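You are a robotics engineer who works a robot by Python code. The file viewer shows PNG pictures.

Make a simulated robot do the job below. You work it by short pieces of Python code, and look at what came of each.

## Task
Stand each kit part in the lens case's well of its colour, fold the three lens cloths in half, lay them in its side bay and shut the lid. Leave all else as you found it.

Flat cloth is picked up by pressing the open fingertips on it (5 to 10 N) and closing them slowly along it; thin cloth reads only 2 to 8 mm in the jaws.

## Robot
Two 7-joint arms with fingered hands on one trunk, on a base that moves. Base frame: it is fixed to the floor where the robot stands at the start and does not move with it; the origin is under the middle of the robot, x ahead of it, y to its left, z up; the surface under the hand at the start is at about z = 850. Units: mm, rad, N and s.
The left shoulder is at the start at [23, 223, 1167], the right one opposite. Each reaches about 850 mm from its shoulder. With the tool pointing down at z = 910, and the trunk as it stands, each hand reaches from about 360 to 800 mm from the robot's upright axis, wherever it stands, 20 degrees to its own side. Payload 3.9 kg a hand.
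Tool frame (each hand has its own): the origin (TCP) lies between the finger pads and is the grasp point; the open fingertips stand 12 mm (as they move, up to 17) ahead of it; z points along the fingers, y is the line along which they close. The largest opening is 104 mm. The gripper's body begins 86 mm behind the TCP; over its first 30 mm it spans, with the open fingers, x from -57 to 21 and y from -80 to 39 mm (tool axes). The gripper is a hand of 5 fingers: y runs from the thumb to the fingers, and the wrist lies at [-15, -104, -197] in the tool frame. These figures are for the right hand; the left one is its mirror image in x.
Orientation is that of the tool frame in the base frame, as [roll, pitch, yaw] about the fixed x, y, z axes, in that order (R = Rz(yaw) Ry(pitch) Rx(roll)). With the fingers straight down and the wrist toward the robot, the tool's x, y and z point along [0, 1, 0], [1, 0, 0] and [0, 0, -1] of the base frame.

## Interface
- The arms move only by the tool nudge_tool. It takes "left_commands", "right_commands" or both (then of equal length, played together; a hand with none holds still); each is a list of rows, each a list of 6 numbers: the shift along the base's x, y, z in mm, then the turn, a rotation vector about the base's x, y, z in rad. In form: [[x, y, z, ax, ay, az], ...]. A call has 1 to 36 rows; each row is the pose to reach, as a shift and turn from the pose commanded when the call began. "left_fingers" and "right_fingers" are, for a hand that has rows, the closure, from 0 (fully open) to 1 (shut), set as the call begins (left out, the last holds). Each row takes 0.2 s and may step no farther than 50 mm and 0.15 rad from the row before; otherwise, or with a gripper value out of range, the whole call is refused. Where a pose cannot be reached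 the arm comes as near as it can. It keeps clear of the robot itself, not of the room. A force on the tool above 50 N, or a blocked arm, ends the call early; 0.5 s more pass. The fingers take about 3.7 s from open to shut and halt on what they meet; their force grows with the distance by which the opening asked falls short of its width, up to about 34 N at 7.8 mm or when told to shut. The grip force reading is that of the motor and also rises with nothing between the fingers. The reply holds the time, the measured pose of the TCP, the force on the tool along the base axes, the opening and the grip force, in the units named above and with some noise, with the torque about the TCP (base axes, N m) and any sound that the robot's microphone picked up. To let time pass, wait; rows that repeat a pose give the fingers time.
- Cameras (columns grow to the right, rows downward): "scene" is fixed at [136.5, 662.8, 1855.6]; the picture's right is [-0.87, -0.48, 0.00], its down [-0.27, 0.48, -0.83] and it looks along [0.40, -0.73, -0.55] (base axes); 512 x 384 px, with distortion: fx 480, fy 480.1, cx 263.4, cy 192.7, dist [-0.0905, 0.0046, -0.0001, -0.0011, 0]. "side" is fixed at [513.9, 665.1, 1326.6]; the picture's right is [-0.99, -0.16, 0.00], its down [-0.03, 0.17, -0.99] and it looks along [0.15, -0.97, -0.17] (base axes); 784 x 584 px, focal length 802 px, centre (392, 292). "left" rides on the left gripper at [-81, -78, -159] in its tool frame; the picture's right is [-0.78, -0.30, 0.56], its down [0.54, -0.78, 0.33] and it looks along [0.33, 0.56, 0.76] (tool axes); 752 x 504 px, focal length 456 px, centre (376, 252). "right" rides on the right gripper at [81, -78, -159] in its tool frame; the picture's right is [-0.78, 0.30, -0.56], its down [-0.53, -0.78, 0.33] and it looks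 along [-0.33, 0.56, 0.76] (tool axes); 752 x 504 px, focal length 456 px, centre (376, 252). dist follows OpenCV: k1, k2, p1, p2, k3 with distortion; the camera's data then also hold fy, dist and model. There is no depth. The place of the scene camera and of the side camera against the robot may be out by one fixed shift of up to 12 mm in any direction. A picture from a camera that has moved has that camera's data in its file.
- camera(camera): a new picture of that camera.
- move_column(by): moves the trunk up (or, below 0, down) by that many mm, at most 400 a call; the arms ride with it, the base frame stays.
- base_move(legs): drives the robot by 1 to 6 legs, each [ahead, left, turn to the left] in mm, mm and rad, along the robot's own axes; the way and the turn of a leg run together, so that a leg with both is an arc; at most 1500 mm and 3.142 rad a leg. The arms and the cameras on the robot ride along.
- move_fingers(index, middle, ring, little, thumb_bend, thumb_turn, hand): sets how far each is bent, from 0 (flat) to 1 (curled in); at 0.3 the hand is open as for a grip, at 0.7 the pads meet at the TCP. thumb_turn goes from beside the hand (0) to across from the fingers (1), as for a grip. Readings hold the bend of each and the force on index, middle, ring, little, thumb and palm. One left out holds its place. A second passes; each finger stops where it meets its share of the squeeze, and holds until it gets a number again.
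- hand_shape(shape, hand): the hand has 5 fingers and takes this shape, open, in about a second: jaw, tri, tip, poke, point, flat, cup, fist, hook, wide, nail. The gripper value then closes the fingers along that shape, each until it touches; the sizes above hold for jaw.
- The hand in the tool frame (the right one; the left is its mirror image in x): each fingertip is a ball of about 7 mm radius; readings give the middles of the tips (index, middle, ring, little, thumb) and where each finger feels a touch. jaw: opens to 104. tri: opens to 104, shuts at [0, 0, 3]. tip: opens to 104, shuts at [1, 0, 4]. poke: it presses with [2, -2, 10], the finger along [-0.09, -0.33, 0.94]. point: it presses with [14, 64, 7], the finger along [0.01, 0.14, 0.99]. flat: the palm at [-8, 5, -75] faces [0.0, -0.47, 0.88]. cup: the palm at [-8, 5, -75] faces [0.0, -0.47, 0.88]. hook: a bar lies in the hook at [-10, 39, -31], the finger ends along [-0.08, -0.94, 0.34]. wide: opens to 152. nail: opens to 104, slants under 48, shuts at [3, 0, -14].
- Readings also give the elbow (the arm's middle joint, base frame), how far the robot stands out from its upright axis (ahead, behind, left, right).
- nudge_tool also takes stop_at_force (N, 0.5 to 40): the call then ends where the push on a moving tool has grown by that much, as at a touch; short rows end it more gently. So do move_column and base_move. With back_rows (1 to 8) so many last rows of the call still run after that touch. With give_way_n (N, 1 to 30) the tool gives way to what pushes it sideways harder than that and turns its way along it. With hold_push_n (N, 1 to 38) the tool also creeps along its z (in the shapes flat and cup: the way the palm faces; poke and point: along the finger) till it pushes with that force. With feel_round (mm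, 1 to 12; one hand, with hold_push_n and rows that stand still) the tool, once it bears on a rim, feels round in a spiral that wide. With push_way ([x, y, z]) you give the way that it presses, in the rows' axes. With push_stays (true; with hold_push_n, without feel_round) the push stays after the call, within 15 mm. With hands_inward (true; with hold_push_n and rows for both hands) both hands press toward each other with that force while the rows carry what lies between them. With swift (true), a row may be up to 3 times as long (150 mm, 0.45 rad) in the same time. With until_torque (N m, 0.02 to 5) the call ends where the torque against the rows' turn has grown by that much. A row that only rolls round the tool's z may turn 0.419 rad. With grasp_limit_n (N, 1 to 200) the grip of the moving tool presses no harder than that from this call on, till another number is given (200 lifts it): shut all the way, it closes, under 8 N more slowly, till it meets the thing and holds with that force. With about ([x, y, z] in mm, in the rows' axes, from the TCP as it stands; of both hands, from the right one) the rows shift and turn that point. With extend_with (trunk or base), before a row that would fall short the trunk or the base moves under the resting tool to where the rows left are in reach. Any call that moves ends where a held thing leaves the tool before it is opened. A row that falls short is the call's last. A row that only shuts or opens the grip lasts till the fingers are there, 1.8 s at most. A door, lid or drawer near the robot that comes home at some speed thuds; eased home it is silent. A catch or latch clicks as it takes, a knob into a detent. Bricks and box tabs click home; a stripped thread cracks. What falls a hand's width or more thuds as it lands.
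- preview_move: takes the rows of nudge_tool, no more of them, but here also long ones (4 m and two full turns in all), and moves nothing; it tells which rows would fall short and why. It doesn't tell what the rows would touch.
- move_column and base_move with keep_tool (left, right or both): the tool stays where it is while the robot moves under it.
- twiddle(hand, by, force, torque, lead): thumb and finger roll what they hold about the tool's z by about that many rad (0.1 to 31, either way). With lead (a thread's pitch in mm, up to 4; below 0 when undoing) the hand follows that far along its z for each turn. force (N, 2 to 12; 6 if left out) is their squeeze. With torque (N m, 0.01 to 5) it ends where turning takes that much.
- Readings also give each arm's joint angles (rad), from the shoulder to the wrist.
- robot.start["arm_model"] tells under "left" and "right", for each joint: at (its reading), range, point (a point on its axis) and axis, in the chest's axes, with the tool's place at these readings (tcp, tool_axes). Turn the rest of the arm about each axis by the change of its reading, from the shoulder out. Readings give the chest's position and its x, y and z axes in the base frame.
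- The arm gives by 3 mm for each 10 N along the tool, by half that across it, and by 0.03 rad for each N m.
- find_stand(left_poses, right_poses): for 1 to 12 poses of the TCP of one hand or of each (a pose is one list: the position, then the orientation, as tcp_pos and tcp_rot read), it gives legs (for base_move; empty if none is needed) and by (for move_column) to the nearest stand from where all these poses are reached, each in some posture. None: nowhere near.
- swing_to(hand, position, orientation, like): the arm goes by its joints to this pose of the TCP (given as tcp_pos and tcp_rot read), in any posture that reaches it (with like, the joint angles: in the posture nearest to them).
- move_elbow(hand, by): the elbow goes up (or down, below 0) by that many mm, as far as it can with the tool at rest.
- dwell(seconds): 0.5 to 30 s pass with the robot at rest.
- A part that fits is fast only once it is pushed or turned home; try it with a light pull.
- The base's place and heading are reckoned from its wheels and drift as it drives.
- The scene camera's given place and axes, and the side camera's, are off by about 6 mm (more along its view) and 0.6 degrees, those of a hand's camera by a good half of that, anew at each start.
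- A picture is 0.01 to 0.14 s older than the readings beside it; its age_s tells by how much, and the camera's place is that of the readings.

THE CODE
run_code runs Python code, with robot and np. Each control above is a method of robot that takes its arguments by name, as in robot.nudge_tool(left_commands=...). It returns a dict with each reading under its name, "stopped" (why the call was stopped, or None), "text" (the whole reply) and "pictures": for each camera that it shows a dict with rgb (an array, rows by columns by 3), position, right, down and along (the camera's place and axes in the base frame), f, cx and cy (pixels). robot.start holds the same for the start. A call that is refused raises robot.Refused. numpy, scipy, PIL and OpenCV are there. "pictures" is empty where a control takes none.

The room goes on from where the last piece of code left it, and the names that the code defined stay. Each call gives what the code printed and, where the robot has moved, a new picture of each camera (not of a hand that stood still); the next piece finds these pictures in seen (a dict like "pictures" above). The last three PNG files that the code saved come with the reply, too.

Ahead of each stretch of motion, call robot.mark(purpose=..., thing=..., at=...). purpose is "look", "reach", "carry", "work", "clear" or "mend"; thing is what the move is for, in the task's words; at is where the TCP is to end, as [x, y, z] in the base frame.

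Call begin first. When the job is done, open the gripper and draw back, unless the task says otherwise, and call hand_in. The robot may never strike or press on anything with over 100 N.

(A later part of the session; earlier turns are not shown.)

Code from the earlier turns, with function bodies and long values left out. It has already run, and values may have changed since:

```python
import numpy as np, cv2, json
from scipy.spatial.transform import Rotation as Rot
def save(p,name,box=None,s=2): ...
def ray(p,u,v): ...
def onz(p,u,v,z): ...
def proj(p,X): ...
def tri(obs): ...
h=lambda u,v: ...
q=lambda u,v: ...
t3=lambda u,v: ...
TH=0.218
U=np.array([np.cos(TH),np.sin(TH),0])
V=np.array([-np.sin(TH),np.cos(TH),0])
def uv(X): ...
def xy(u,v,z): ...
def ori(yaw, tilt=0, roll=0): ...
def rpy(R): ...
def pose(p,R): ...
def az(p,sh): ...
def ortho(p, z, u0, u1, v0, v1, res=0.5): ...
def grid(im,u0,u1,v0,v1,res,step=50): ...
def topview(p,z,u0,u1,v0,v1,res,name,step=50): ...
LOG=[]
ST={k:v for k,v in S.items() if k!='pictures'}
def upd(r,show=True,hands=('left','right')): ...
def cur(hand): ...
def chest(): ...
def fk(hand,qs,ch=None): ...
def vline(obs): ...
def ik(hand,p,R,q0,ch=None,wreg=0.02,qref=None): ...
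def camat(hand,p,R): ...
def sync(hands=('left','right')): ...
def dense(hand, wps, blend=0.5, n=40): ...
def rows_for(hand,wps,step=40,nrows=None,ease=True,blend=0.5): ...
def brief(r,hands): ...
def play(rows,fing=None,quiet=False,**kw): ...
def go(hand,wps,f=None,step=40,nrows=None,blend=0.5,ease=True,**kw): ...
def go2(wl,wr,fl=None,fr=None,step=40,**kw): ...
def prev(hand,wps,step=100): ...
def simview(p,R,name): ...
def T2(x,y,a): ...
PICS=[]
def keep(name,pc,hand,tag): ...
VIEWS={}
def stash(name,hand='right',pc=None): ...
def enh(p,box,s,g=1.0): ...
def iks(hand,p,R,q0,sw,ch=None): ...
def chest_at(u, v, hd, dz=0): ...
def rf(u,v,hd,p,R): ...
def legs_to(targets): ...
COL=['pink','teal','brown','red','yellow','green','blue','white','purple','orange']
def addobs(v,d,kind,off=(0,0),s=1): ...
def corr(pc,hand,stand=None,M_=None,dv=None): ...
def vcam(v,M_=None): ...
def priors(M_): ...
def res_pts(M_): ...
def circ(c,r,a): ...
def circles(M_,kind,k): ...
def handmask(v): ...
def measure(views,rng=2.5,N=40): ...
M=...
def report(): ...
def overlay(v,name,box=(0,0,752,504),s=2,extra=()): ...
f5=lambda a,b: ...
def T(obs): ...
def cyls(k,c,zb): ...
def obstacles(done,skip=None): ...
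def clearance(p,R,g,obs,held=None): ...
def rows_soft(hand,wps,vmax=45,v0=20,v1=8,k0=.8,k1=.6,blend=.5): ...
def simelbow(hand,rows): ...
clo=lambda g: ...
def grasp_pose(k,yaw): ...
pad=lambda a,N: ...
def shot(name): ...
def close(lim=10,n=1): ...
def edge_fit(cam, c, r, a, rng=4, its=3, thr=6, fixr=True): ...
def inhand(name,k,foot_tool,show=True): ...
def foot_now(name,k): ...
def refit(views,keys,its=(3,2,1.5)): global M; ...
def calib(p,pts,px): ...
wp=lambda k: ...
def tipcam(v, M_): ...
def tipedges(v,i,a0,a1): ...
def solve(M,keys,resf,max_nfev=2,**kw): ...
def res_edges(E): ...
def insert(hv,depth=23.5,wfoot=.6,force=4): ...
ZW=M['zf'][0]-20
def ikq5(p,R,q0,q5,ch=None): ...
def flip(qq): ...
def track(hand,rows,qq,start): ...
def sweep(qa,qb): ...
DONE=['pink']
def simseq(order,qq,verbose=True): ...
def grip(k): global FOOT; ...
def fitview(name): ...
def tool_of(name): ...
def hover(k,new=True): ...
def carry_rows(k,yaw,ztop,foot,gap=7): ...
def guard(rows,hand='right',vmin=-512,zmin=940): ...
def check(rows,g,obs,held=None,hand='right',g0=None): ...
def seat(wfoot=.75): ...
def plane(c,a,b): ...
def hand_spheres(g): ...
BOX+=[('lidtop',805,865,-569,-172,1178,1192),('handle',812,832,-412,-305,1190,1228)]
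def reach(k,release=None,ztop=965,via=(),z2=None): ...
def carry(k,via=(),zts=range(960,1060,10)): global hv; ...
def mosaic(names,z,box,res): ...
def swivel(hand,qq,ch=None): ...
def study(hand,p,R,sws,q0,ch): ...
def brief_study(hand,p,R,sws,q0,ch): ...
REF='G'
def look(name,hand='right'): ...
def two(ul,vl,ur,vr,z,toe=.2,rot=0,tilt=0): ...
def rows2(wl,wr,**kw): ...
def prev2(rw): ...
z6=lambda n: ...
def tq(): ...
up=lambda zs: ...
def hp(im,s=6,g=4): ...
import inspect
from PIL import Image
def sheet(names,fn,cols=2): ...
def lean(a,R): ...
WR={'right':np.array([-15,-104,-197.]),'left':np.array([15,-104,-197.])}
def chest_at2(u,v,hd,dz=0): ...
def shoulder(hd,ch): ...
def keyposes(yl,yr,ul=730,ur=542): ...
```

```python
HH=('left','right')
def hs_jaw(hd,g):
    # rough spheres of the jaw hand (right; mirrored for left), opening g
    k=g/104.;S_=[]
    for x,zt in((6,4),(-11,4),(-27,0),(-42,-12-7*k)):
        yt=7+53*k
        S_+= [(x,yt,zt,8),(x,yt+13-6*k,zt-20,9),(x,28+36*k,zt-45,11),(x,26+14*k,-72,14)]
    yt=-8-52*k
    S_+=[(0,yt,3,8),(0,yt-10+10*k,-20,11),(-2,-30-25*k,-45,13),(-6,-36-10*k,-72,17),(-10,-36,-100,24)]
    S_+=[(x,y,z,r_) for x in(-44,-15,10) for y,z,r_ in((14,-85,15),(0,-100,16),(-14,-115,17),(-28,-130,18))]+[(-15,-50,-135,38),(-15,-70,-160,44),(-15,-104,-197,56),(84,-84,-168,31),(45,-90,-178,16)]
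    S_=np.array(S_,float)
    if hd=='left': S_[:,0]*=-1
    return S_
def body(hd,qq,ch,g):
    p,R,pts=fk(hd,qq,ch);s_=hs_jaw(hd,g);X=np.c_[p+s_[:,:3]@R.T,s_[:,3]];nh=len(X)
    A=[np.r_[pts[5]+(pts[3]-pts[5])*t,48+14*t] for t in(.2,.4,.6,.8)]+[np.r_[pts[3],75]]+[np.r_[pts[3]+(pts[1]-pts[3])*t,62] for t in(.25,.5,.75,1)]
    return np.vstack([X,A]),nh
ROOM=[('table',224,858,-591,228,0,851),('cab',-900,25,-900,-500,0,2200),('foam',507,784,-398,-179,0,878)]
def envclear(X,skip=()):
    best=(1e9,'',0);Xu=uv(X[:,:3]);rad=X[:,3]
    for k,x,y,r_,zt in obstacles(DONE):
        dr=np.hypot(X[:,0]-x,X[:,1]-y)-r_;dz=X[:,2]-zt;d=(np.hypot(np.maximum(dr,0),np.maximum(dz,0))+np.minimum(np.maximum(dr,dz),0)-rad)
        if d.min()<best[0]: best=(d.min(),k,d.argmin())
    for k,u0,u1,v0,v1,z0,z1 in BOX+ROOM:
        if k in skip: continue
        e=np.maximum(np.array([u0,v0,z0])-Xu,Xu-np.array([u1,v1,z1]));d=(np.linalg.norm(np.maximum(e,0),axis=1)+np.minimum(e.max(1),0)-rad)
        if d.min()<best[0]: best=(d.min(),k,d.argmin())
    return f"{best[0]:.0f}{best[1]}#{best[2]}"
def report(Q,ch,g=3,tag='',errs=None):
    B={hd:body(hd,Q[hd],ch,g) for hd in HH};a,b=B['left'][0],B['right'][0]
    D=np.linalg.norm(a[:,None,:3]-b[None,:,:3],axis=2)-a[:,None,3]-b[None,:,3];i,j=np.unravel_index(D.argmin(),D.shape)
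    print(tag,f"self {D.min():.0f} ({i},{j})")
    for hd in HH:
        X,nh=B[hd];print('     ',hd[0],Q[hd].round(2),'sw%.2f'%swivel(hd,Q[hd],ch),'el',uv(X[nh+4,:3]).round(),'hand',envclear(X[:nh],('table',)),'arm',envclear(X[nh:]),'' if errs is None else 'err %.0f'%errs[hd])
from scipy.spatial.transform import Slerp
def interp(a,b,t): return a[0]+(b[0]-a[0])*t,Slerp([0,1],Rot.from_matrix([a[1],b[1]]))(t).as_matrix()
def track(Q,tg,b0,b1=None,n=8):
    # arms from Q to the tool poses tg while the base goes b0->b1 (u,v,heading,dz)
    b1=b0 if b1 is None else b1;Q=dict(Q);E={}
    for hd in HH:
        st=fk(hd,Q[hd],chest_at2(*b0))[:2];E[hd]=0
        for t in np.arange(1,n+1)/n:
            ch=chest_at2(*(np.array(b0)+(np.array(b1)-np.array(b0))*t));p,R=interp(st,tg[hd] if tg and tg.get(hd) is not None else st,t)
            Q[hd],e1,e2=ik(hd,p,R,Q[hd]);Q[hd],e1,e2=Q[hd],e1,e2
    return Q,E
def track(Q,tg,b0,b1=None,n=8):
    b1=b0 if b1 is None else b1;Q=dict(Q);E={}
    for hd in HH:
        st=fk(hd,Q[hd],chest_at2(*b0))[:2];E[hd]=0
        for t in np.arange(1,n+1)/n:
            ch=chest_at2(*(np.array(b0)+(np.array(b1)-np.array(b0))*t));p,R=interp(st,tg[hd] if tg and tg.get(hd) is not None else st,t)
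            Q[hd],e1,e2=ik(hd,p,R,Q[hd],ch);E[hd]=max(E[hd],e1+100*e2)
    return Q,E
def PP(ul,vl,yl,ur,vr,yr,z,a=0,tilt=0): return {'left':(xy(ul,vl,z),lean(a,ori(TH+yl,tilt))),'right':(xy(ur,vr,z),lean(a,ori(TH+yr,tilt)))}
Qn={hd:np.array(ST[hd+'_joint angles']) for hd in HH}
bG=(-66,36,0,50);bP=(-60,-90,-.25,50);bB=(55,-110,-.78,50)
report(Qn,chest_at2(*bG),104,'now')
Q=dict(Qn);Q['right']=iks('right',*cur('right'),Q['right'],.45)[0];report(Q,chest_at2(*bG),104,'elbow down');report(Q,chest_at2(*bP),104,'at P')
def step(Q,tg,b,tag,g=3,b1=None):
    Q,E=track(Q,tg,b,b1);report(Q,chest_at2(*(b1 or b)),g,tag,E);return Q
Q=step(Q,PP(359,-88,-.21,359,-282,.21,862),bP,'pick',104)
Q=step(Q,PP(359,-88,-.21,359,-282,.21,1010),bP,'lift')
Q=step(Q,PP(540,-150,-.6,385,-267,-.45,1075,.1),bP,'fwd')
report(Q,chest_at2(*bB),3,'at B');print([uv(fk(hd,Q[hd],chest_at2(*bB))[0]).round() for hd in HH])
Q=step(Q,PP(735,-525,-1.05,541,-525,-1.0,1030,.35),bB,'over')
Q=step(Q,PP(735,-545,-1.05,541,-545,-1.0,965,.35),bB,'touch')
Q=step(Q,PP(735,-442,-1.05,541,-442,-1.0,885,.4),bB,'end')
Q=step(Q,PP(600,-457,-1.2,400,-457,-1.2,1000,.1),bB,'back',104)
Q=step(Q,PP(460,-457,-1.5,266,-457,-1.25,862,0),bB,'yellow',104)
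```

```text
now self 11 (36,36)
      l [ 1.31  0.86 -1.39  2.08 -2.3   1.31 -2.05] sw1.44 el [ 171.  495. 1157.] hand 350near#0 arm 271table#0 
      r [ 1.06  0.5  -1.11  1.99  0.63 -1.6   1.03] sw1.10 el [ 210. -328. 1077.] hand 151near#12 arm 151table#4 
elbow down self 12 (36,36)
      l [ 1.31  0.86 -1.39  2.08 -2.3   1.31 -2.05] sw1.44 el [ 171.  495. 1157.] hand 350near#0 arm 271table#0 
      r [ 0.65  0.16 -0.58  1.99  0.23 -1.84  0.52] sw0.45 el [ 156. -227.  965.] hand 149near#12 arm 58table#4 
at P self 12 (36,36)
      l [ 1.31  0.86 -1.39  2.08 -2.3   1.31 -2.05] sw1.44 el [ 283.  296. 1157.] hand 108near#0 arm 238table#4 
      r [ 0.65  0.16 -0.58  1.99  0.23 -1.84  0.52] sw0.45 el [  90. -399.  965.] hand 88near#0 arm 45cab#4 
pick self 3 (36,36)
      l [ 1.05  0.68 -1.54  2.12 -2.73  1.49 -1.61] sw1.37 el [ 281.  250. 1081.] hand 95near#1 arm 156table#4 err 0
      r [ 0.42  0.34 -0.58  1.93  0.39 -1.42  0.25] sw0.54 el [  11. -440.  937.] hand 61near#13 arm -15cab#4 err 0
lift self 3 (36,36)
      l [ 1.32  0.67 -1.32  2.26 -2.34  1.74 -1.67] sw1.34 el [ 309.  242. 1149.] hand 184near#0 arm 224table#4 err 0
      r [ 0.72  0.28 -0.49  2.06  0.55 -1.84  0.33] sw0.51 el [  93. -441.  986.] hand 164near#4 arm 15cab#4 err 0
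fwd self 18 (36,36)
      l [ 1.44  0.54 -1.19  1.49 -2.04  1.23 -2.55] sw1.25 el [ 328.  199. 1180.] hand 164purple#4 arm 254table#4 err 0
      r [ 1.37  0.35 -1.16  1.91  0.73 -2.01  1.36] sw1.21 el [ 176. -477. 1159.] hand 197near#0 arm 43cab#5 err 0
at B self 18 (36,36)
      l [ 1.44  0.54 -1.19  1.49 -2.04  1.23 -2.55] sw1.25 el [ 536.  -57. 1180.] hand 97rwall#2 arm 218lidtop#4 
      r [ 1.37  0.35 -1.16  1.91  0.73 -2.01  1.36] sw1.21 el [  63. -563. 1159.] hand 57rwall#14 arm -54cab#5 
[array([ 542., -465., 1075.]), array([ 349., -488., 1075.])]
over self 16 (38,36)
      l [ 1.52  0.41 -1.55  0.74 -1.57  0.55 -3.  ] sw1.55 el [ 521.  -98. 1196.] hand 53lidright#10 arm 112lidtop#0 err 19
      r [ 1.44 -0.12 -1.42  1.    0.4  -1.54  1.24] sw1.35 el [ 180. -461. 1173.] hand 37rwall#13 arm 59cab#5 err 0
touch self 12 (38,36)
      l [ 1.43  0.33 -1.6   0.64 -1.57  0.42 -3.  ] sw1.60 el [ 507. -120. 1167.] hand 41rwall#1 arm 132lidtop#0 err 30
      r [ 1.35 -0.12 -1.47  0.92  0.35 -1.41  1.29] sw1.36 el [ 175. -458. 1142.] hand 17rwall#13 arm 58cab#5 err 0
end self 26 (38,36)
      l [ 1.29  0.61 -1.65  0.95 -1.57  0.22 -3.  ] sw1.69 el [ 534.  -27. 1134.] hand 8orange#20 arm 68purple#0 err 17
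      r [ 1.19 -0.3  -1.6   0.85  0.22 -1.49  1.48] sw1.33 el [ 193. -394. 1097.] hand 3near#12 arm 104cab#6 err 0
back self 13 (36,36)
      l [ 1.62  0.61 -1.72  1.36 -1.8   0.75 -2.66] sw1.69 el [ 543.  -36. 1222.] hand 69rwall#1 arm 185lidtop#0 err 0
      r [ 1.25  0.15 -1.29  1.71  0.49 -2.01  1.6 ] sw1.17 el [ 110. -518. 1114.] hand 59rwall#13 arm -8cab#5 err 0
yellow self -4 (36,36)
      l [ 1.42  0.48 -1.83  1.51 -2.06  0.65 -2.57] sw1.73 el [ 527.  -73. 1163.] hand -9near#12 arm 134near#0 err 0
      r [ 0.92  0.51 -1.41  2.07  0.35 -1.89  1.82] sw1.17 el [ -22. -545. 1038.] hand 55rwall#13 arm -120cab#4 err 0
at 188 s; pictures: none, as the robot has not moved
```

```python
QN={'left':np.array([1.0,.4,-1.0,1.5,.5,-1.4,.6]),'right':np.array([1.0,.4,-1.0,1.5,.5,-1.4,.8])}
def scan(hd,pose,b,g=3,sws=(0,.3,.6,.9,1.2,1.5)):
    ch=chest_at2(*b);out=[];q0=QN[hd]
    for sw in sws:
        qq,e1,e2=iks(hd,*pose,q0,sw,ch);X,nh=body(hd,qq,ch,g)
        out.append(f"sw{swivel(hd,qq,ch):.1f} q2{qq[1]:+.2f} q6{qq[5]:+.2f} {envclear(X[nh:]).split('#')[0]}"+(f' E{e1:.0f}' if e1>1 else ''))
    print('   ',hd[0],'q4 %.2f q7 %.2f'%(qq[3],qq[6]),envclear(X[:nh],('table',)),' | '.join(out))
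for b in [(55,-110,-.78,50),(70,-130,-.65,50),(70,-130,-.65,0),(64,-150,-.6,20)]:
    print(b)
    for tag,tg in (('touch',PP(735,-543,-1.05,541,-543,-1.0,965,.3)),('end',PP(735,-442,-1.05,541,-442,-1.0,885,.4))):
        print('  ',tag)
        for hd in HH: scan(hd,tg[hd],b)
for b in [(-40,-90,-.75,50),(-40,-90,-.75,105),(-70,-90,-.7,50),(-60,-110,-.65,105)]:
    print('yellow',b);tg=PP(458,-457,-1.85,266,-457,-1.3,862,0)
    for hd in HH: scan(hd,tg[hd],b,104)
```

```text
(55, -110, -0.78, 50)
   touch
    l q4 0.13 q7 -0.50 30lidright#10 sw0.0 q2+0.02 q6-0.69 120lidtop E11 | sw0.3 q2+0.03 q6-0.69 120lidtop E11 | sw0.6 q2+0.04 q6-0.68 120lidtop E11 | sw0.9 q2+0.03 q6-0.69 120lidtop E11 | sw1.2 q2+0.05 q6-0.67 120lidtop E11 | sw1.5 q2+0.07 q6-0.66 120lidtop E11
    r q4 0.92 q7 1.34 16rwall#14 sw0.1 q2-0.40 q6-1.35 121cab | sw0.3 q2-0.34 q6-1.39 109cab | sw0.6 q2-0.24 q6-1.43 86cab | sw0.9 q2-0.17 q6-1.45 69cab | sw1.2 q2-0.12 q6-1.43 59cab | sw1.5 q2-0.11 q6-1.37 56cab
   end
    l q4 0.79 q7 -0.37 -2far#12 sw0.0 q2+0.15 q6-0.88 44purple | sw0.3 q2+0.26 q6-0.79 45purple | sw0.6 q2+0.36 q6-0.69 47purple | sw0.9 q2+0.45 q6-0.58 51purple | sw1.2 q2+0.52 q6-0.47 56purple | sw1.5 q2+0.56 q6-0.35 62purple
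    r q4 0.85 q7 1.55 3near#12 sw0.5 q2-0.40 q6-1.43 108table | sw0.5 q2-0.40 q6-1.43 109table | sw0.6 q2-0.38 q6-1.46 115near | sw0.9 q2-0.33 q6-1.49 113cab | sw1.2 q2-0.31 q6-1.50 105cab | sw1.5 q2-0.31 q6-1.47 103cab
(70, -130, -0.65, 50)
   touch
    l q4 0.13 q7 -0.49 34lidright#10 sw0.0 q2-0.09 q6-0.68 124lidtop E14 | sw0.3 q2-0.11 q6-0.69 124lidtop E14 | sw0.6 q2-0.07 q6-0.67 124lidtop E14 | sw0.9 q2-0.08 q6-0.68 124lidtop E14 | sw1.2 q2-0.07 q6-0.67 124lidtop E14 | sw1.5 q2-0.03 q6-0.61 124lidtop E14
    r q4 1.22 q7 1.46 16rwall#14 sw0.0 q2-0.34 q6-1.46 85table | sw0.3 q2-0.19 q6-1.56 83cab | sw0.6 q2-0.07 q6-1.62 61cab | sw0.9 q2+0.03 q6-1.64 34rwall | sw1.2 q2+0.10 q6-1.62 9rwall | sw1.5 q2+0.12 q6-1.55 -3rwall
   end
    l q4 0.74 q7 -0.44 -2far#12 sw0.0 q2+0.05 q6-0.87 46purple | sw0.3 q2+0.16 q6-0.78 46purple | sw0.6 q2+0.25 q6-0.69 48purple | sw0.9 q2+0.33 q6-0.58 52purple | sw1.2 q2+0.39 q6-0.47 57purple | sw1.5 q2+0.42 q6-0.36 62purple
    r q4 1.12 q7 1.66 3near#12 sw0.1 q2-0.40 q6-1.45 63table | sw0.3 q2-0.31 q6-1.54 67table | sw0.6 q2-0.21 q6-1.63 83table | sw0.9 q2-0.15 q6-1.68 77cab | sw1.2 q2-0.12 q6-1.69 70cab | sw1.5 q2-0.12 q6-1.65 69cab
(70, -130, -0.65, 0)
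   touch
    l q4 0.13 q7 -0.43 23lidright#10 sw0.0 q2-0.11 q6-0.78 115lidtop E4 | sw0.3 q2-0.11 q6-0.78 115lidtop E4 | sw0.6 q2-0.07 q6-0.76 115lidtop E4 | sw0.9 q2-0.06 q6-0.74 115lidtop E4 | sw1.2 q2-0.05 q6-0.73 115lidtop E4 | sw1.5 q2-0.03 q6-0.70 115lidtop E4
    r q4 1.30 q7 1.43 16rwall#14 sw0.0 q2-0.37 q6-1.56 47table | sw0.3 q2-0.21 q6-1.67 56table | sw0.6 q2-0.07 q6-1.73 58cab | sw0.9 q2+0.04 q6-1.75 22rwall | sw1.2 q2+0.11 q6-1.71 -4rwall | sw1.5 q2+0.14 q6-1.63 -16rwall
   end
    l q4 0.94 q7 -0.11 -2far#12 sw0.0 q2+0.05 q6-1.01 29purple | sw0.3 q2+0.18 q6-0.92 29purple | sw0.6 q2+0.30 q6-0.80 34purple | sw0.9 q2+0.41 q6-0.68 43purple | sw1.2 q2+0.48 q6-0.54 50purple | sw1.5 q2+0.51 q6-0.40 57purple
    r q4 1.25 q7 1.63 3near#12 sw0.1 q2-0.40 q6-1.57 17table | sw0.3 q2-0.31 q6-1.66 22table | sw0.6 q2-0.21 q6-1.75 40table | sw0.9 q2-0.13 q6-1.80 71cab | sw1.2 q2-0.09 q6-1.80 60rwall | sw1.5 q2-0.09 q6-1.75 50rwall
(64, -150, -0.6, 20)
   touch
    l q4 0.13 q7 -0.50 29lidright#10 sw0.0 q2-0.12 q6-0.75 122lidtop E9 | sw0.3 q2-0.11 q6-0.75 122lidtop E9 | sw0.6 q2-0.10 q6-0.74 122lidtop E9 | sw0.9 q2-0.10 q6-0.74 122lidtop E9 | sw1.2 q2-0.08 q6-0.72 122lidtop E9 | sw1.5 q2-0.05 q6-0.67 122lidtop E9
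    r q4 1.32 q7 1.49 16rwall#14 sw0.0 q2-0.35 q6-1.56 56table | sw0.3 q2-0.19 q6-1.67 64cab | sw0.6 q2-0.05 q6-1.74 42cab | sw0.9 q2+0.06 q6-1.76 8rwall | sw1.2 q2+0.13 q6-1.73 -18rwall | sw1.5 q2+0.16 q6-1.66 -30rwall
   end
    l q4 0.82 q7 -0.36 -2far#12 sw0.0 q2+0.04 q6-0.96 40purple | sw0.3 q2+0.15 q6-0.87 40purple | sw0.6 q2+0.26 q6-0.76 43purple | sw0.9 q2+0.35 q6-0.65 47purple | sw1.2 q2+0.41 q6-0.52 53purple | sw1.5 q2+0.44 q6-0.40 59purple
    r q4 1.21 q7 1.67 3near#12 sw0.1 q2-0.40 q6-1.56 33table | sw0.3 q2-0.30 q6-1.66 37table | sw0.6 q2-0.20 q6-1.75 54table | sw0.9 q2-0.13 q6-1.80 58cab | sw1.2 q2-0.09 q6-1.80 52cab | sw1.5 q2-0.09 q6-1.76 44rwall
yellow (-40, -90, -0.75, 50)
    l q4 0.86 q7 -0.76 13near#12 sw0.0 q2-0.07 q6-1.40 99table | sw0.3 q2+0.04 q6-1.31 104table | sw0.6 q2+0.15 q6-1.21 112near | sw0.9 q2+0.24 q6-1.09 115near | sw1.2 q2+0.30 q6-0.96 120near | sw1.5 q2+0.32 q6-0.84 126near
    r q4 1.71 q7 2.00 56rwall#13 sw0.0 q2-0.19 q6-1.73 126cab | sw0.3 q2-0.01 q6-1.83 63cab | sw0.6 q2+0.15 q6-1.88 2cab | sw0.9 q2+0.26 q6-1.86 -50cab | sw1.2 q2+0.33 q6-1.79 -87cab | sw1.5 q2+0.33 q6-1.67 -107cab
yellow (-40, -90, -0.75, 105)
    l q4 0.58 q7 -0.99 13near#12 sw-0.0 q2-0.08 q6-1.20 124near | sw0.3 q2+0.01 q6-1.14 123near | sw0.6 q2+0.08 q6-1.07 124near | sw0.9 q2+0.14 q6-0.99 126near | sw1.2 q2+0.18 q6-0.90 129near | sw1.5 q2+0.19 q6-0.81 133near
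    r q4 1.57 q7 2.00 56rwall#13 sw0.0 q2-0.17 q6-1.57 128cab | sw0.3 q2+0.00 q6-1.67 75cab | sw0.6 q2+0.14 q6-1.71 17cab | sw0.9 q2+0.25 q6-1.71 -31cab | sw1.2 q2+0.30 q6-1.66 -67cab | sw1.5 q2+0.30 q6-1.56 -87cab
yellow (-70, -90, -0.7, 50)
    l q4 0.51 q7 -1.02 13near#12 sw0.0 q2-0.09 q6-1.27 121near | sw0.3 q2-0.02 q6-1.22 120near | sw0.6 q2+0.04 q6-1.16 121near | sw0.9 q2+0.09 q6-1.08 123near | sw1.2 q2+0.13 q6-1.00 126near | sw1.5 q2+0.14 q6-0.93 129near
    r q4 1.63 q7 1.99 56rwall#13 sw0.0 q2-0.21 q6-1.71 121cab | sw0.3 q2-0.03 q6-1.81 59cab | sw0.6 q2+0.13 q6-1.86 0cab | sw0.9 q2+0.24 q6-1.85 -49cab | sw1.2 q2+0.31 q6-1.78 -84cab | sw1.5 q2+0.31 q6-1.66 -102cab
yellow (-60, -110, -0.65, 105)
    l q4 0.13 q7 -1.30 15near#12 sw0.0 q2-0.15 q6-1.05 138near E3 | sw0.3 q2-0.14 q6-1.04 138near E3 | sw0.6 q2-0.13 q6-1.04 138near E3 | sw0.9 q2-0.10 q6-1.02 138near E3 | sw1.2 q2-0.09 q6-1.00 138near E3 | sw1.5 q2-0.07 q6-0.96 138near E3
    r q4 1.59 q7 2.07 56rwall#13 sw0.0 q2-0.16 q6-1.62 113cab | sw0.3 q2+0.02 q6-1.72 51cab | sw0.6 q2+0.16 q6-1.77 -7cab | sw0.9 q2+0.27 q6-1.77 -56cab | sw1.2 q2+0.33 q6-1.71 -91cab | sw1.5 q2+0.32 q6-1.61 -109cab
at 188 s; pictures: none, as the robot has not moved
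```

```python
def P2(l,r_,z): return {'left':(xy(l[0],l[1],z),lean(l[3],ori(TH+l[2],l[4] if len(l)>4 else 0))),'right':(xy(r_[0],r_[1],z),lean(r_[3],ori(TH+r_[2],r_[4] if len(r_)>4 else 0)))}
for b in [(55,-110,-.78,50),(60,-115,-.75,50),(50,-100,-.8,20)]:
    print(b)
    for tag,tg in (('pre',P2((690,-480,-1.1,.6,.1),(496,-480,-1.05,.35),1050)),('touch',P2((735,-540,-1.05,.6,.15),(541,-540,-1.0,.35),965)),('end',P2((733,-440,-1.05,.4,.05),(541,-440,-.95,.4),890))):
        print('  ',tag)
        for hd in HH: scan(hd,tg[hd],b,sws=(.3,.9,1.5))
        report({hd:iks(hd,*tg[hd],QN[hd],1.0,chest_at2(*b))[0] for hd in HH},chest_at2(*b),3,'     ')
bPk=(-80,120,-.7,50)
tg=P2((458,-185,-1.85,0,.025),(266,-185,-1.3,0,.025),862)
for hd in HH: scan(hd,tg[hd],bPk,104)
report({hd:iks(hd,*tg[hd],QN[hd],.9,chest_at2(*bPk))[0] for hd in HH},chest_at2(*bPk),104,'pink')
def carry_pose(pose,b0,b1):
    c0,R0_=chest_at2(*b0);c1,R1_=chest_at2(*b1);Rr=R1_@R0_.T;return c1+Rr@(pose[0]-c0),Rr@pose[1]
hov=P2((450,-170,-1.75,.1,.025),(266,-185,-1.3,0,.025),1010)
pl=carry_pose(hov['left'],bPk,bG);print(uv(pl[0]).round())
ql=iks('left',*pl,QN['left'],.9)[0];print(ql.round(2))
for t in np.linspace(0,1,9):
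    qq=Qn['left']+(ql-Qn['left'])*t;p_=fk('left',qq)[0];Xl=body('left',qq,None,104)[0];Xr=body('right',Qn['right'],None,104)[0]
    D=np.linalg.norm(Xl[:,None,:3]-Xr[None,:,:3],axis=2)-Xl[:,None,3]-Xr[None,:,3]
    print(round(t,2),uv(p_).round(),envclear(Xl),round(D.min()))
report({'left':ql,'right':Qn['right']},chest_at2(*bPk),104,'after ride')
```

```text
(55, -110, -0.78, 50)
   pre
    l q4 1.25 q7 0.51 83lidtop#15 sw0.3 q2+0.27 q6-0.84 87near | sw0.9 q2+0.57 q6-0.53 133purple | sw1.5 q2+0.73 q6-0.20 131lidtop
    r q4 1.31 q7 1.45 83rwall#13 sw0.3 q2-0.37 q6-1.75 120cab | sw0.9 q2-0.14 q6-1.86 63cab | sw1.5 q2-0.05 q6-1.76 40rwall
      self -6 (36,36)
      l [ 1.05  0.61 -0.83  1.25  1.13 -0.48  0.15] sw1.00 el [ 521.   -8. 1085.] hand 83lidtop#15 arm 135lidleft#0 
      r [ 1.24 -0.12 -1.14  1.31  0.08 -1.85  1.15] sw1.00 el [ 168. -455. 1117.] hand 83rwall#13 arm 57cab#5 
   touch
    l q4 0.54 q7 -1.29 30lidright#8 sw0.3 q2+0.16 q6-0.48 77purple | sw0.9 q2+0.29 q6-0.31 81purple | sw1.4 q2+0.34 q6-0.22 90purple
    r q4 0.93 q7 1.36 22rwall#13 sw0.3 q2-0.35 q6-1.38 112cab | sw0.9 q2-0.18 q6-1.46 72cab | sw1.5 q2-0.12 q6-1.40 59cab
      self -2 (36,36)
      l [ 1.15  0.3  -0.95  0.54  2.12 -0.29 -0.93] sw1.00 el [ 490. -109. 1093.] hand 30lidright#8 arm 82purple#1 
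      r [ 1.2  -0.16 -1.17  0.93  0.05 -1.46  1.13] sw1.00 el [ 172. -440. 1103.] hand 22rwall#13 arm 68cab#5 
   end
    l q4 0.86 q7 -0.32 1far#12 sw0.3 q2+0.27 q6-0.77 39purple | sw0.9 q2+0.48 q6-0.54 46purple | sw1.5 q2+0.60 q6-0.28 58purple
    r q4 0.90 q7 1.51 9near#8 sw0.4 q2-0.40 q6-1.42 105table | sw0.9 q2-0.31 q6-1.49 107cab | sw1.5 q2-0.29 q6-1.46 99cab
      self 26 (38,36)
      l [ 0.97  0.51 -0.84  0.86  1.37 -0.5  -0.3 ] sw1.00 el [ 503.  -31. 1059.] hand 1far#12 arm 48purple#0 
      r [ 1.05 -0.3  -1.34  0.9  -0.06 -1.5   1.29] sw1.00 el [ 180. -386. 1064.] hand 9near#8 arm 104cab#5 
(60, -115, -0.75, 50)
   pre
    l q4 1.25 q7 0.52 83lidtop#15 sw0.3 q2+0.25 q6-0.84 87near | sw0.9 q2+0.55 q6-0.53 133purple | sw1.5 q2+0.70 q6-0.20 131lidtop
    r q4 1.37 q7 1.48 83rwall#13 sw0.3 q2-0.34 q6-1.78 113cab | sw0.9 q2-0.10 q6-1.90 60cab | sw1.5 q2-0.00 q6-1.80 28rwall
      self -6 (36,36)
      l [ 1.06  0.58 -0.85  1.25  1.13 -0.48  0.15] sw1.00 el [ 521.   -8. 1085.] hand 83lidtop#15 arm 135lidleft#0 
      r [ 1.23 -0.08 -1.14  1.37  0.08 -1.9   1.16] sw1.00 el [ 175. -467. 1112.] hand 83rwall#13 arm 54cab#5 
   touch
    l q4 0.55 q7 -1.29 30lidright#8 sw0.3 q2+0.13 q6-0.48 77purple | sw0.9 q2+0.26 q6-0.31 80purple | sw1.4 q2+0.32 q6-0.21 90purple
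    r q4 1.02 q7 1.39 22rwall#13 sw0.3 q2-0.31 q6-1.43 105cab | sw0.9 q2-0.12 q6-1.51 65cab | sw1.5 q2-0.06 q6-1.45 45rwall
      self -2 (36,36)
      l [ 1.15  0.28 -0.96  0.55  2.11 -0.29 -0.92] sw1.00 el [ 490. -108. 1092.] hand 30lidright#8 arm 82purple#1 
      r [ 1.18 -0.1  -1.17  1.02  0.05 -1.51  1.14] sw1.00 el [ 176. -455. 1096.] hand 22rwall#13 arm 61cab#5 
   end
    l q4 0.87 q7 -0.31 1far#12 sw0.3 q2+0.24 q6-0.77 39purple | sw0.9 q2+0.46 q6-0.54 46purple | sw1.5 q2+0.57 q6-0.28 58purple
    r q4 0.98 q7 1.54 9near#8 sw0.3 q2-0.40 q6-1.43 90table | sw0.9 q2-0.26 q6-1.54 100cab | sw1.5 q2-0.24 q6-1.51 88cab
      self 26 (38,36)
      l [ 0.98  0.49 -0.86  0.87  1.37 -0.5  -0.29] sw1.00 el [ 503.  -30. 1058.] hand 1far#12 arm 48purple#0 
      r [ 1.04 -0.25 -1.33  0.98 -0.07 -1.55  1.3 ] sw1.00 el [ 185. -400. 1058.] hand 9near#8 arm 96cab#6 
(50, -100, -0.8, 20)
   pre
    l q4 1.26 q7 0.52 83lidtop#15 sw0.3 q2+0.29 q6-0.88 70near | sw0.9 q2+0.59 q6-0.58 126purple | sw1.5 q2+0.75 q6-0.25 130lidleft
    r q4 1.28 q7 1.40 83rwall#13 sw0.3 q2-0.40 q6-1.76 113table | sw0.9 q2-0.17 q6-1.86 69cab | sw1.5 q2-0.07 q6-1.75 45cab
      self -6 (36,36)
      l [ 1.09  0.63 -0.83  1.26  1.11 -0.53  0.2 ] sw1.00 el [ 527.   -9. 1069.] hand 83lidtop#15 arm 131purple#1 
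      r [ 1.3  -0.14 -1.11  1.28  0.11 -1.86  1.1 ] sw1.00 el [ 169. -447. 1105.] hand 83rwall#13 arm 62cab#5 
   touch
    l q4 0.64 q7 -1.11 30lidright#8 sw0.3 q2+0.18 q6-0.51 66purple | sw0.9 q2+0.34 q6-0.32 70purple | sw1.5 q2+0.41 q6-0.16 85purple
    r q4 0.90 q7 1.30 22rwall#13 sw0.3 q2-0.37 q6-1.40 117cab | sw0.9 q2-0.20 q6-1.47 77cab | sw1.5 q2-0.14 q6-1.40 62cab
      self -2 (36,36)
      l [ 1.17  0.35 -0.93  0.64  1.84 -0.29 -0.62] sw1.00 el [ 498.  -98. 1070.] hand 30lidright#8 arm 72purple#1 
      r [ 1.25 -0.18 -1.15  0.9   0.08 -1.47  1.09] sw1.00 el [ 173. -433. 1089.] hand 22rwall#13 arm 73cab#5 
   end
    l q4 0.94 q7 -0.13 1far#12 sw0.3 q2+0.29 q6-0.83 34purple | sw0.9 q2+0.52 q6-0.59 42purple | sw1.5 q2+0.65 q6-0.31 55purple
    r q4 0.93 q7 1.47 9near#8 sw0.5 q2-0.40 q6-1.46 89table | sw0.9 q2-0.32 q6-1.52 110cab | sw1.5 q2-0.29 q6-1.48 99cab
      self 27 (38,36)
      l [ 0.99  0.55 -0.83  0.94  1.29 -0.55 -0.18] sw1.00 el [ 510.  -23. 1038.] hand 1far#12 arm 44purple#0 
      r [ 1.09 -0.3  -1.31  0.93 -0.04 -1.52  1.24] sw1.00 el [ 179. -385. 1047.] hand 9near#8 arm 106cab#5 
    l q4 0.91 q7 -0.90 13near#12 sw0.0 q2-0.01 q6-1.47 92table | sw0.3 q2+0.12 q6-1.38 97table | sw0.6 q2+0.23 q6-1.26 112table | sw0.9 q2+0.33 q6-1.14 135table | sw1.2 q2+0.39 q6-1.00 162table | sw1.5 q2+0.42 q6-0.87 168table
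    r q4 1.63 q7 2.11 204near#2 sw0.0 q2-0.26 q6-1.77 137table | sw0.3 q2-0.10 q6-1.88 140table | sw0.6 q2+0.03 q6-1.94 144table | sw0.9 q2+0.12 q6-1.94 152table | sw1.2 q2+0.17 q6-1.87 154cab | sw1.5 q2+0.17 q6-1.75 139cab
pink self 16 (36,36)
      l [ 1.03  0.33 -0.86  0.91  1.35 -1.14 -0.88] sw0.90 el [ 345.  175. 1061.] hand 13near#12 arm 135table#4 
      r [ 0.86  0.12 -1.23  1.63  0.17 -1.94  1.69] sw0.90 el [ -34. -238. 1006.] hand 204near#2 arm 152table#0 
[ 526.  156. 1010.]
[ 1.11  0.5  -0.78  1.32  1.35 -1.25 -0.51]
0.0 [399. 185. 974.] 110table#4 11
0.12 [ 368.   78. 1011.] 122table#8 46
0.25 [ 373.   10. 1115.] 193table#13 -13
0.38 [ 433.   11. 1231.] 272table#14 63
0.5 [ 530.   76. 1292.] 278table#40 121
0.62 [ 618.  160. 1262.] 222wall#0 148
0.75 [ 653.  211. 1163.] 188wall#4 166
0.88 [ 617.  203. 1057.] 192table#16 144
1.0 [ 526.  156. 1010.] 141table#16 121
after ride self 121 (1,2)
      l [ 1.11  0.5  -0.78  1.32  1.35 -1.25 -0.51] sw0.90 el [ 375.  221. 1095.] hand 118near#8 arm 169table#4 
      r [ 1.06  0.5  -1.11  1.99  0.63 -1.6   1.03] sw1.10 el [-104. -337. 1077.] hand 213near#0 arm 88cab#4
at 188 s; pictures: none, as the robot has not moved
```

```python
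def wrist_of(hd,pose): return pose[0]+pose[1]@WR[hd]
def quick(b,tg):
    ch=chest_at2(*b);dl=np.linalg.norm(wrist_of('left',tg['left'])-shoulder('left',ch));s_=shoulder('right',ch);w_=wrist_of('right',tg['right']);d=np.linalg.norm(w_-s_)
    if d>628: return dl,d,0
    a=(d*d+328.2**2-303.1**2)/2/d;rr=np.sqrt(328.2**2-a*a);n=(w_-s_)/d;c_=s_+a*n
    return dl,d,uv(c_)[1]-rr*np.sqrt(1-(n@V)**2)
tgY=P2((458,-457,-1.85,0,.025),(266,-457,-1.2,0,.025),862)
res=[]
for u_ in range(-120,61,20):
  for v_ in range(-120,81,20):
    for hh in np.arange(-1.3,-.6,.05):
      for dz in(50,105):
        dl,dr,vm=quick((u_,v_,hh,dz),tgY)
        if dl<612 and dr<605: res.append((vm,u_,v_,round(hh,2),dz,dl,dr))
res.sort(reverse=True)
for hh in(-.8,-.9,-1.0,-1.1,-1.2):
  for dz in(50,105):
    x=[a for a in res if abs(a[3]-hh)<.01 and a[4]==dz]
    if x: print(np.round(x[0],2));scan('right',tgY['right'],x[0][1:5],104)
```

```text
[-469.2   60.    20.    -0.8   50.   609.3  403. ]
    r q4 1.89 q7 1.69 55rwall#13 sw0.0 q2-0.05 q6-1.57 122table | sw0.3 q2+0.18 q6-1.63 134table | sw0.6 q2+0.38 q6-1.66 96cab | sw0.9 q2+0.56 q6-1.63 41cab | sw1.2 q2+0.68 q6-1.56 -3cab | sw1.5 q2+0.73 q6-1.46 -32cab
[-486.42   40.    -20.     -0.8   105.    611.02  431.96]
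    r q4 1.76 q7 1.80 55rwall#13 sw0.0 q2-0.06 q6-1.44 145table | sw0.3 q2+0.14 q6-1.52 130cab | sw0.6 q2+0.33 q6-1.56 80cab | sw0.9 q2+0.47 q6-1.56 24cab | sw1.2 q2+0.56 q6-1.51 -20cab | sw1.5 q2+0.58 q6-1.43 -49cab
[-433.08   60.     40.     -0.9    50.    605.22  434.46]
    r q4 1.75 q7 1.60 55rwall#13 sw0.0 q2-0.08 q6-1.52 125table | sw0.3 q2+0.13 q6-1.57 136table | sw0.6 q2+0.32 q6-1.58 118cab | sw0.9 q2+0.48 q6-1.55 71cab | sw1.2 q2+0.58 q6-1.48 31cab | sw1.5 q2+0.62 q6-1.37 4cab
[-450.54   40.      0.     -0.9   105.    606.41  459.55]
    r q4 1.64 q7 1.71 55rwall#13 sw0.0 q2-0.10 q6-1.39 146table | sw0.3 q2+0.09 q6-1.46 141cab | sw0.6 q2+0.26 q6-1.49 107cab | sw0.9 q2+0.39 q6-1.48 56cab | sw1.2 q2+0.47 q6-1.43 15cab | sw1.5 q2+0.48 q6-1.34 -13cab
[-390.63   40.     60.     -1.     50.    609.52  481.19]
    r q4 1.54 q7 1.50 55rwall#13 sw0.0 q2-0.15 q6-1.44 133table | sw0.3 q2+0.04 q6-1.48 143table | sw0.6 q2+0.20 q6-1.49 132cab | sw0.9 q2+0.33 q6-1.46 101cab | sw1.2 q2+0.41 q6-1.39 67cab | sw1.5 q2+0.44 q6-1.28 44cab
[-398.64   60.     40.     -1.    105.    609.81  484.96]
    r q4 1.52 q7 1.57 55rwall#13 sw0.0 q2-0.12 q6-1.31 147table | sw0.3 q2+0.07 q6-1.36 151table | sw0.6 q2+0.23 q6-1.38 135cab | sw0.9 q2+0.35 q6-1.36 106cab | sw1.2 q2+0.43 q6-1.31 68cab | sw1.5 q2+0.44 q6-1.22 41cab
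[-349.33   40.     80.     -1.1    50.    605.13  513.81]
    r q4 1.37 q7 1.40 55rwall#13 sw0.0 q2-0.20 q6-1.36 139table | sw0.3 q2-0.04 q6-1.40 146table | sw0.6 q2+0.11 q6-1.40 145cab | sw0.9 q2+0.22 q6-1.36 125cab | sw1.2 q2+0.29 q6-1.29 104cab | sw1.5 q2+0.30 q6-1.19 84cab
[-357.28   60.     60.     -1.1   105.    605.75  515.81]
    r q4 1.36 q7 1.46 55rwall#13 sw0.0 q2-0.17 q6-1.25 150table | sw0.3 q2-0.01 q6-1.29 153table | sw0.6 q2+0.14 q6-1.30 146cab | sw0.9 q2+0.24 q6-1.27 128cab | sw1.2 q2+0.31 q6-1.21 105cab | sw1.5 q2+0.32 q6-1.13 81cab
[-298.55  -20.     80.     -1.2    50.    611.52  577.36]
    r q4 0.96 q7 1.28 55rwall#13 sw0.0 q2-0.38 q6-1.21 154table | sw0.3 q2-0.26 q6-1.24 156table | sw0.6 q2-0.16 q6-1.25 152cab | sw0.9 q2-0.09 q6-1.22 140cab | sw1.2 q2-0.05 q6-1.16 131cab | sw1.5 q2-0.04 q6-1.08 123cab
[-304.9   -60.     20.     -1.2   105.    611.74  600.64]
    r q4 0.76 q7 1.37 55rwall#13 sw0.2 q2-0.40 q6-1.11 158cab | sw0.3 q2-0.38 q6-1.11 155cab | sw0.6 q2-0.31 q6-1.13 144cab | sw0.9 q2-0.26 q6-1.11 135cab | sw1.2 q2-0.24 q6-1.07 125cab | sw1.5 q2-0.24 q6-1.01 119cab
at 188 s; pictures: none, as the robot has not moved
```

```python
bPk=(-80,150,-.78,50)
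tg=P2((458,-185,-1.85,0,.025),(266,-185,-1.25,0,.025),862)
for hd in HH: scan(hd,tg[hd],bPk,104)
hov=P2((440,-150,-1.6,.15,.025),(266,-185,-1.3,0,.025),1040)
pl=carry_pose(hov['left'],bPk,bG);ql=iks('left',*pl,QN['left'],.9)[0];print(uv(pl[0]).round(),ql.round(2))
robot.mark(purpose='reach',thing='pink lens cloth',at=xy(458,-185,862).tolist())
try:
    r=robot.swing_to(hand='left',position=pl[0].tolist(),orientation=Rot.from_matrix(pl[1]).as_euler('xyz').tolist(),like=ql.tolist())
    upd(r,False);sync();brief(r,HH)
except robot.Refused as e: print('refused',e)
```

```text
l q4 0.89 q7 -0.87 13near#12 sw0.0 q2+0.03 q6-1.44 94table | sw0.3 q2+0.15 q6-1.35 99table | sw0.6 q2+0.26 q6-1.24 114table | sw0.9 q2+0.36 q6-1.12 137table | sw1.2 q2+0.43 q6-0.98 162table | sw1.5 q2+0.46 q6-0.85 168table
    r q4 1.57 q7 1.97 201near#2 sw0.0 q2-0.28 q6-1.68 141table | sw0.3 q2-0.12 q6-1.78 143table | sw0.6 q2+0.01 q6-1.83 148table | sw0.9 q2+0.11 q6-1.82 155table | sw1.2 q2+0.15 q6-1.76 164table | sw1.5 q2+0.15 q6-1.65 166cab
[ 515.  188. 1040.] [ 1.05  0.62 -0.71  1.53  1.23 -1.23 -0.21]
[192.6] left uv[ 514.7  188.7 1039.8] err[0. 0. 0.] 0.000 F[0.0, -0.1, -0.2] gap 98.7 gf 0.1 ff[0.0, 0.1, 0.0, 0.0, 0.1, 0.0] elbow[ 193.  435. 1086.] q[1.033, 0.611, -0.67, 1.532, 1.222, -1.248, -0.227]
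[192.6] right uv[399.4 -25.7 970.5] err[0. 0. 0.] 0.000 F[0.0, 0.4, -0.4] gap 103.8 gf 0.0 ff[0.0, 0.1, 0.1, 0.0, 0.0, 0.0] elbow[ 207. -333. 1076.] q[1.058, 0.506, -1.112, 1.993, 0.63, -1.6, 1.037]
    stops so far: 4
at 193 s; pictures: scene, left, side
```

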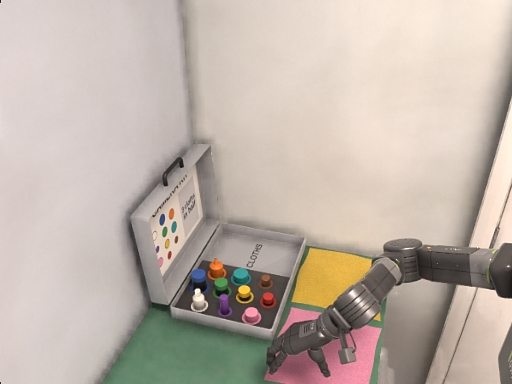

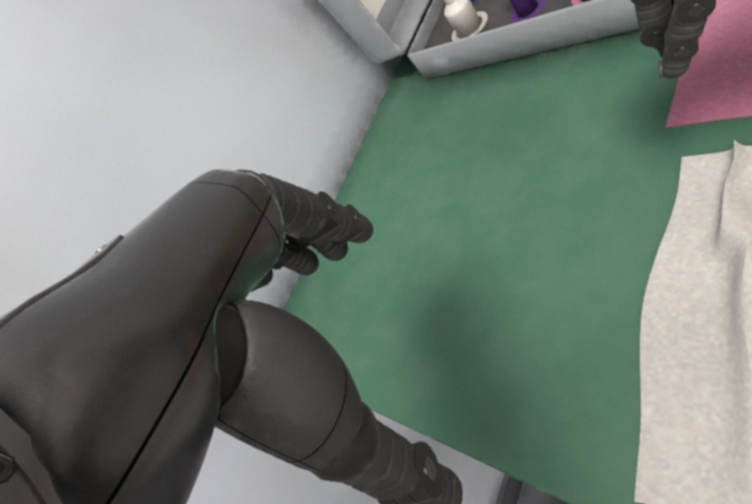

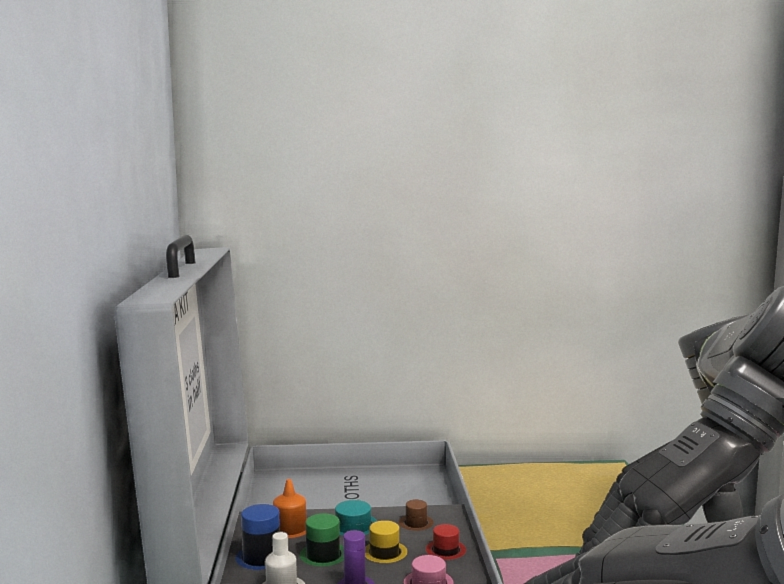

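```python
look('x0l','left')
for t in (.25,.5,.75,1):
    report({hd:np.array(ST[hd+'_joint angles']) for hd in HH},chest_at2(*(np.array(bG)+(np.array(bPk)-np.array(bG))*t)),104,str(t))
robot.mark(purpose='reach',thing='pink lens cloth',at=xy(266,-185,862).tolist())
lg=legs_to([bPk[:3]]);print(lg)
r=robot.base_move(legs=lg);upd(r,False);sync();brief(r,HH);b=ST['robot x, y, heading'];print(uv([b[0],b[1],0]).round(),b[2]-TH,ST['stands out'])
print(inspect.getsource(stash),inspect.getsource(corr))
```

```text
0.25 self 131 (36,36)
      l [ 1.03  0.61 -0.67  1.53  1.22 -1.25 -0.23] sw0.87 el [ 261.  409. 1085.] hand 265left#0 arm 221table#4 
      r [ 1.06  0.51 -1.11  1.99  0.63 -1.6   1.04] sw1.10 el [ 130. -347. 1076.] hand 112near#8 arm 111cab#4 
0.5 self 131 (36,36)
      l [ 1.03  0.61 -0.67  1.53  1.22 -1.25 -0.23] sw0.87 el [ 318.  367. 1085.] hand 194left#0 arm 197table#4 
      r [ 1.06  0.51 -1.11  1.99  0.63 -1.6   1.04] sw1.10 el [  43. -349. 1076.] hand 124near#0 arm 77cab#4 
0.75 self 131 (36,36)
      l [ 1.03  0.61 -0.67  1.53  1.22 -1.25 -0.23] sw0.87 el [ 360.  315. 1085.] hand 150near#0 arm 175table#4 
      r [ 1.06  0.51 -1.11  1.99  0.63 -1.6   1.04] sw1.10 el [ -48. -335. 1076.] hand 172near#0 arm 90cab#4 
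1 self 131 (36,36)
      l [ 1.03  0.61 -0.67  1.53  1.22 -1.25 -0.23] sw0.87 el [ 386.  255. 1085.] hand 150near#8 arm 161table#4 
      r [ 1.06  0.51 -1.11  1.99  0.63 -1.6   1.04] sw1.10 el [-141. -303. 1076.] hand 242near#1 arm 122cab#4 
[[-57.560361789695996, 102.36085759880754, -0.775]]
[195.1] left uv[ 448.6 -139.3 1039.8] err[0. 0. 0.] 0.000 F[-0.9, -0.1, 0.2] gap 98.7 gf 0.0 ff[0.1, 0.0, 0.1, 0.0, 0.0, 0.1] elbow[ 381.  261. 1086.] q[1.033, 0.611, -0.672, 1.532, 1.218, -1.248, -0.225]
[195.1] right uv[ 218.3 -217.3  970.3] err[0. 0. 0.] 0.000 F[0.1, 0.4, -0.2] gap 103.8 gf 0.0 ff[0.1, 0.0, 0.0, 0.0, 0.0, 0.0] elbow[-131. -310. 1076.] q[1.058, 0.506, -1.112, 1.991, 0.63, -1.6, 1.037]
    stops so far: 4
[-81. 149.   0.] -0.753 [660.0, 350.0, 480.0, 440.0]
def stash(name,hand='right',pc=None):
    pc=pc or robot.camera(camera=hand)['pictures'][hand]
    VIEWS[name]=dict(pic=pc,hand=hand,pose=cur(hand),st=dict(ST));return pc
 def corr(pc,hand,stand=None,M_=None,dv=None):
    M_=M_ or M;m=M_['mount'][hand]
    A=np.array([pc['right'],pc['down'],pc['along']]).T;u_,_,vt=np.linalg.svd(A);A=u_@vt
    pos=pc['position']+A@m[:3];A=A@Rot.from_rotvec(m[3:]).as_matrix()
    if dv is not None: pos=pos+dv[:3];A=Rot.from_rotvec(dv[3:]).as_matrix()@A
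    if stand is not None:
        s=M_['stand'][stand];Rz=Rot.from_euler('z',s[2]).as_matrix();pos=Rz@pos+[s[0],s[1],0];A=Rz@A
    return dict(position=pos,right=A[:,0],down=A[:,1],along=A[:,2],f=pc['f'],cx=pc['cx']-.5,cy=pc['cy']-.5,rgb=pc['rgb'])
at 195 s; pictures: scene, right, left, side
```

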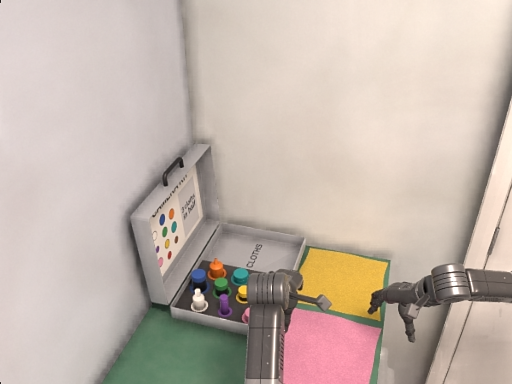

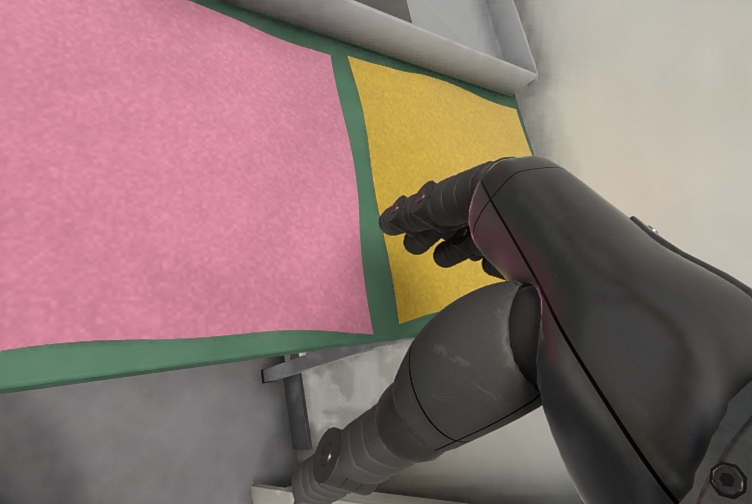

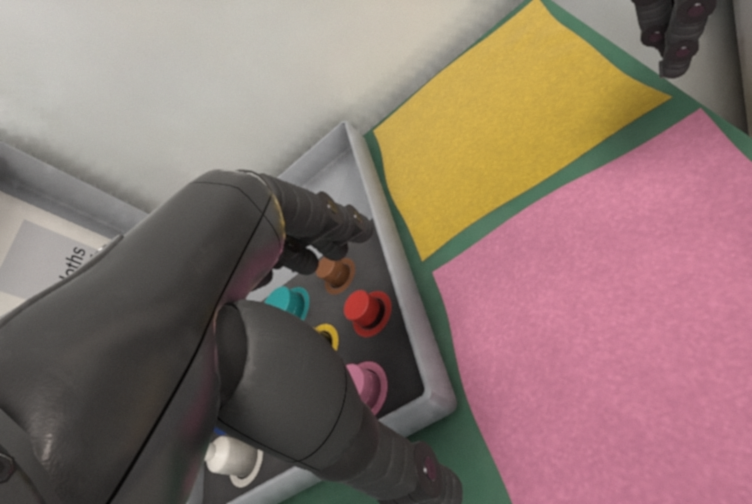

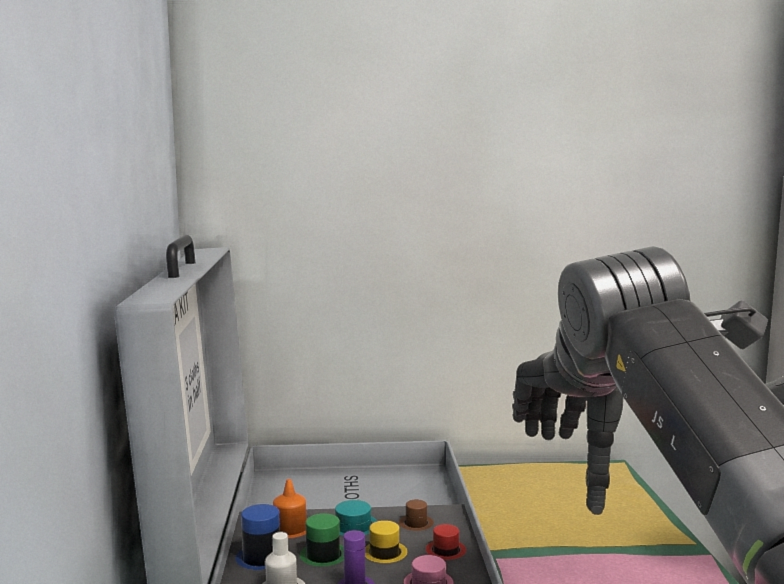

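```python
print(M['stand'],REF)
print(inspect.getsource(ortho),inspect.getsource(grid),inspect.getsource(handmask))
M['stand']['H']=np.zeros(3);REF='H'
look('p0','right');look('p0l','left')
bx=(190,620,-620,20)
a=mosaic(['p0l','p0'],853,bx,.6);print(a.shape)
```

```text
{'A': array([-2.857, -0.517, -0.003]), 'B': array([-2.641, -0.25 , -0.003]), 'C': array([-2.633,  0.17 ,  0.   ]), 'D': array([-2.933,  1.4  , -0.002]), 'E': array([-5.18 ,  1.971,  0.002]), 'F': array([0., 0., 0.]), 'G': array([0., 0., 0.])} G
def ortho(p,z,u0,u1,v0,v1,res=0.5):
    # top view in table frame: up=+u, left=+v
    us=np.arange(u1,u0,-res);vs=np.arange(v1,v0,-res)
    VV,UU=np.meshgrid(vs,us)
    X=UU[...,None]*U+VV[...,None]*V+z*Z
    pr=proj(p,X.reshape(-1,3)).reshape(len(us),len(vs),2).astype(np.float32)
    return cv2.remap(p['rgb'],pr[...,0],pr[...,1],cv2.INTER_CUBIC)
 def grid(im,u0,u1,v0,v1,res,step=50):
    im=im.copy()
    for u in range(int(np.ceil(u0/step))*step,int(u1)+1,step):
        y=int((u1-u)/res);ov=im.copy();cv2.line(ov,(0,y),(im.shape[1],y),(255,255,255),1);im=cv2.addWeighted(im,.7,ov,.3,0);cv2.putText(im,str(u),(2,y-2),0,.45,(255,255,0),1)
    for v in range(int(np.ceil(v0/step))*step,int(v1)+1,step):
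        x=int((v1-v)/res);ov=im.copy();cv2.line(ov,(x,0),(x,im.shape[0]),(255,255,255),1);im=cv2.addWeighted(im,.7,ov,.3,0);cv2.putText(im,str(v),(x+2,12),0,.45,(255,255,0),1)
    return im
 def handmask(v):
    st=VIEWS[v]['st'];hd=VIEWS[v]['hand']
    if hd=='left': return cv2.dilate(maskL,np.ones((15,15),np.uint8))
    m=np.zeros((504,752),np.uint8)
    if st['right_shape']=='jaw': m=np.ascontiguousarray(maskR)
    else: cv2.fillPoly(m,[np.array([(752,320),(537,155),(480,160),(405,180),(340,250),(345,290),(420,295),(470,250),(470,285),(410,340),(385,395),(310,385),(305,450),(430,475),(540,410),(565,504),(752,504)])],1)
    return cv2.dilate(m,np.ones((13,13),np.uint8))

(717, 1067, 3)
at 195 s; pictures: none, as the robot has not moved
```

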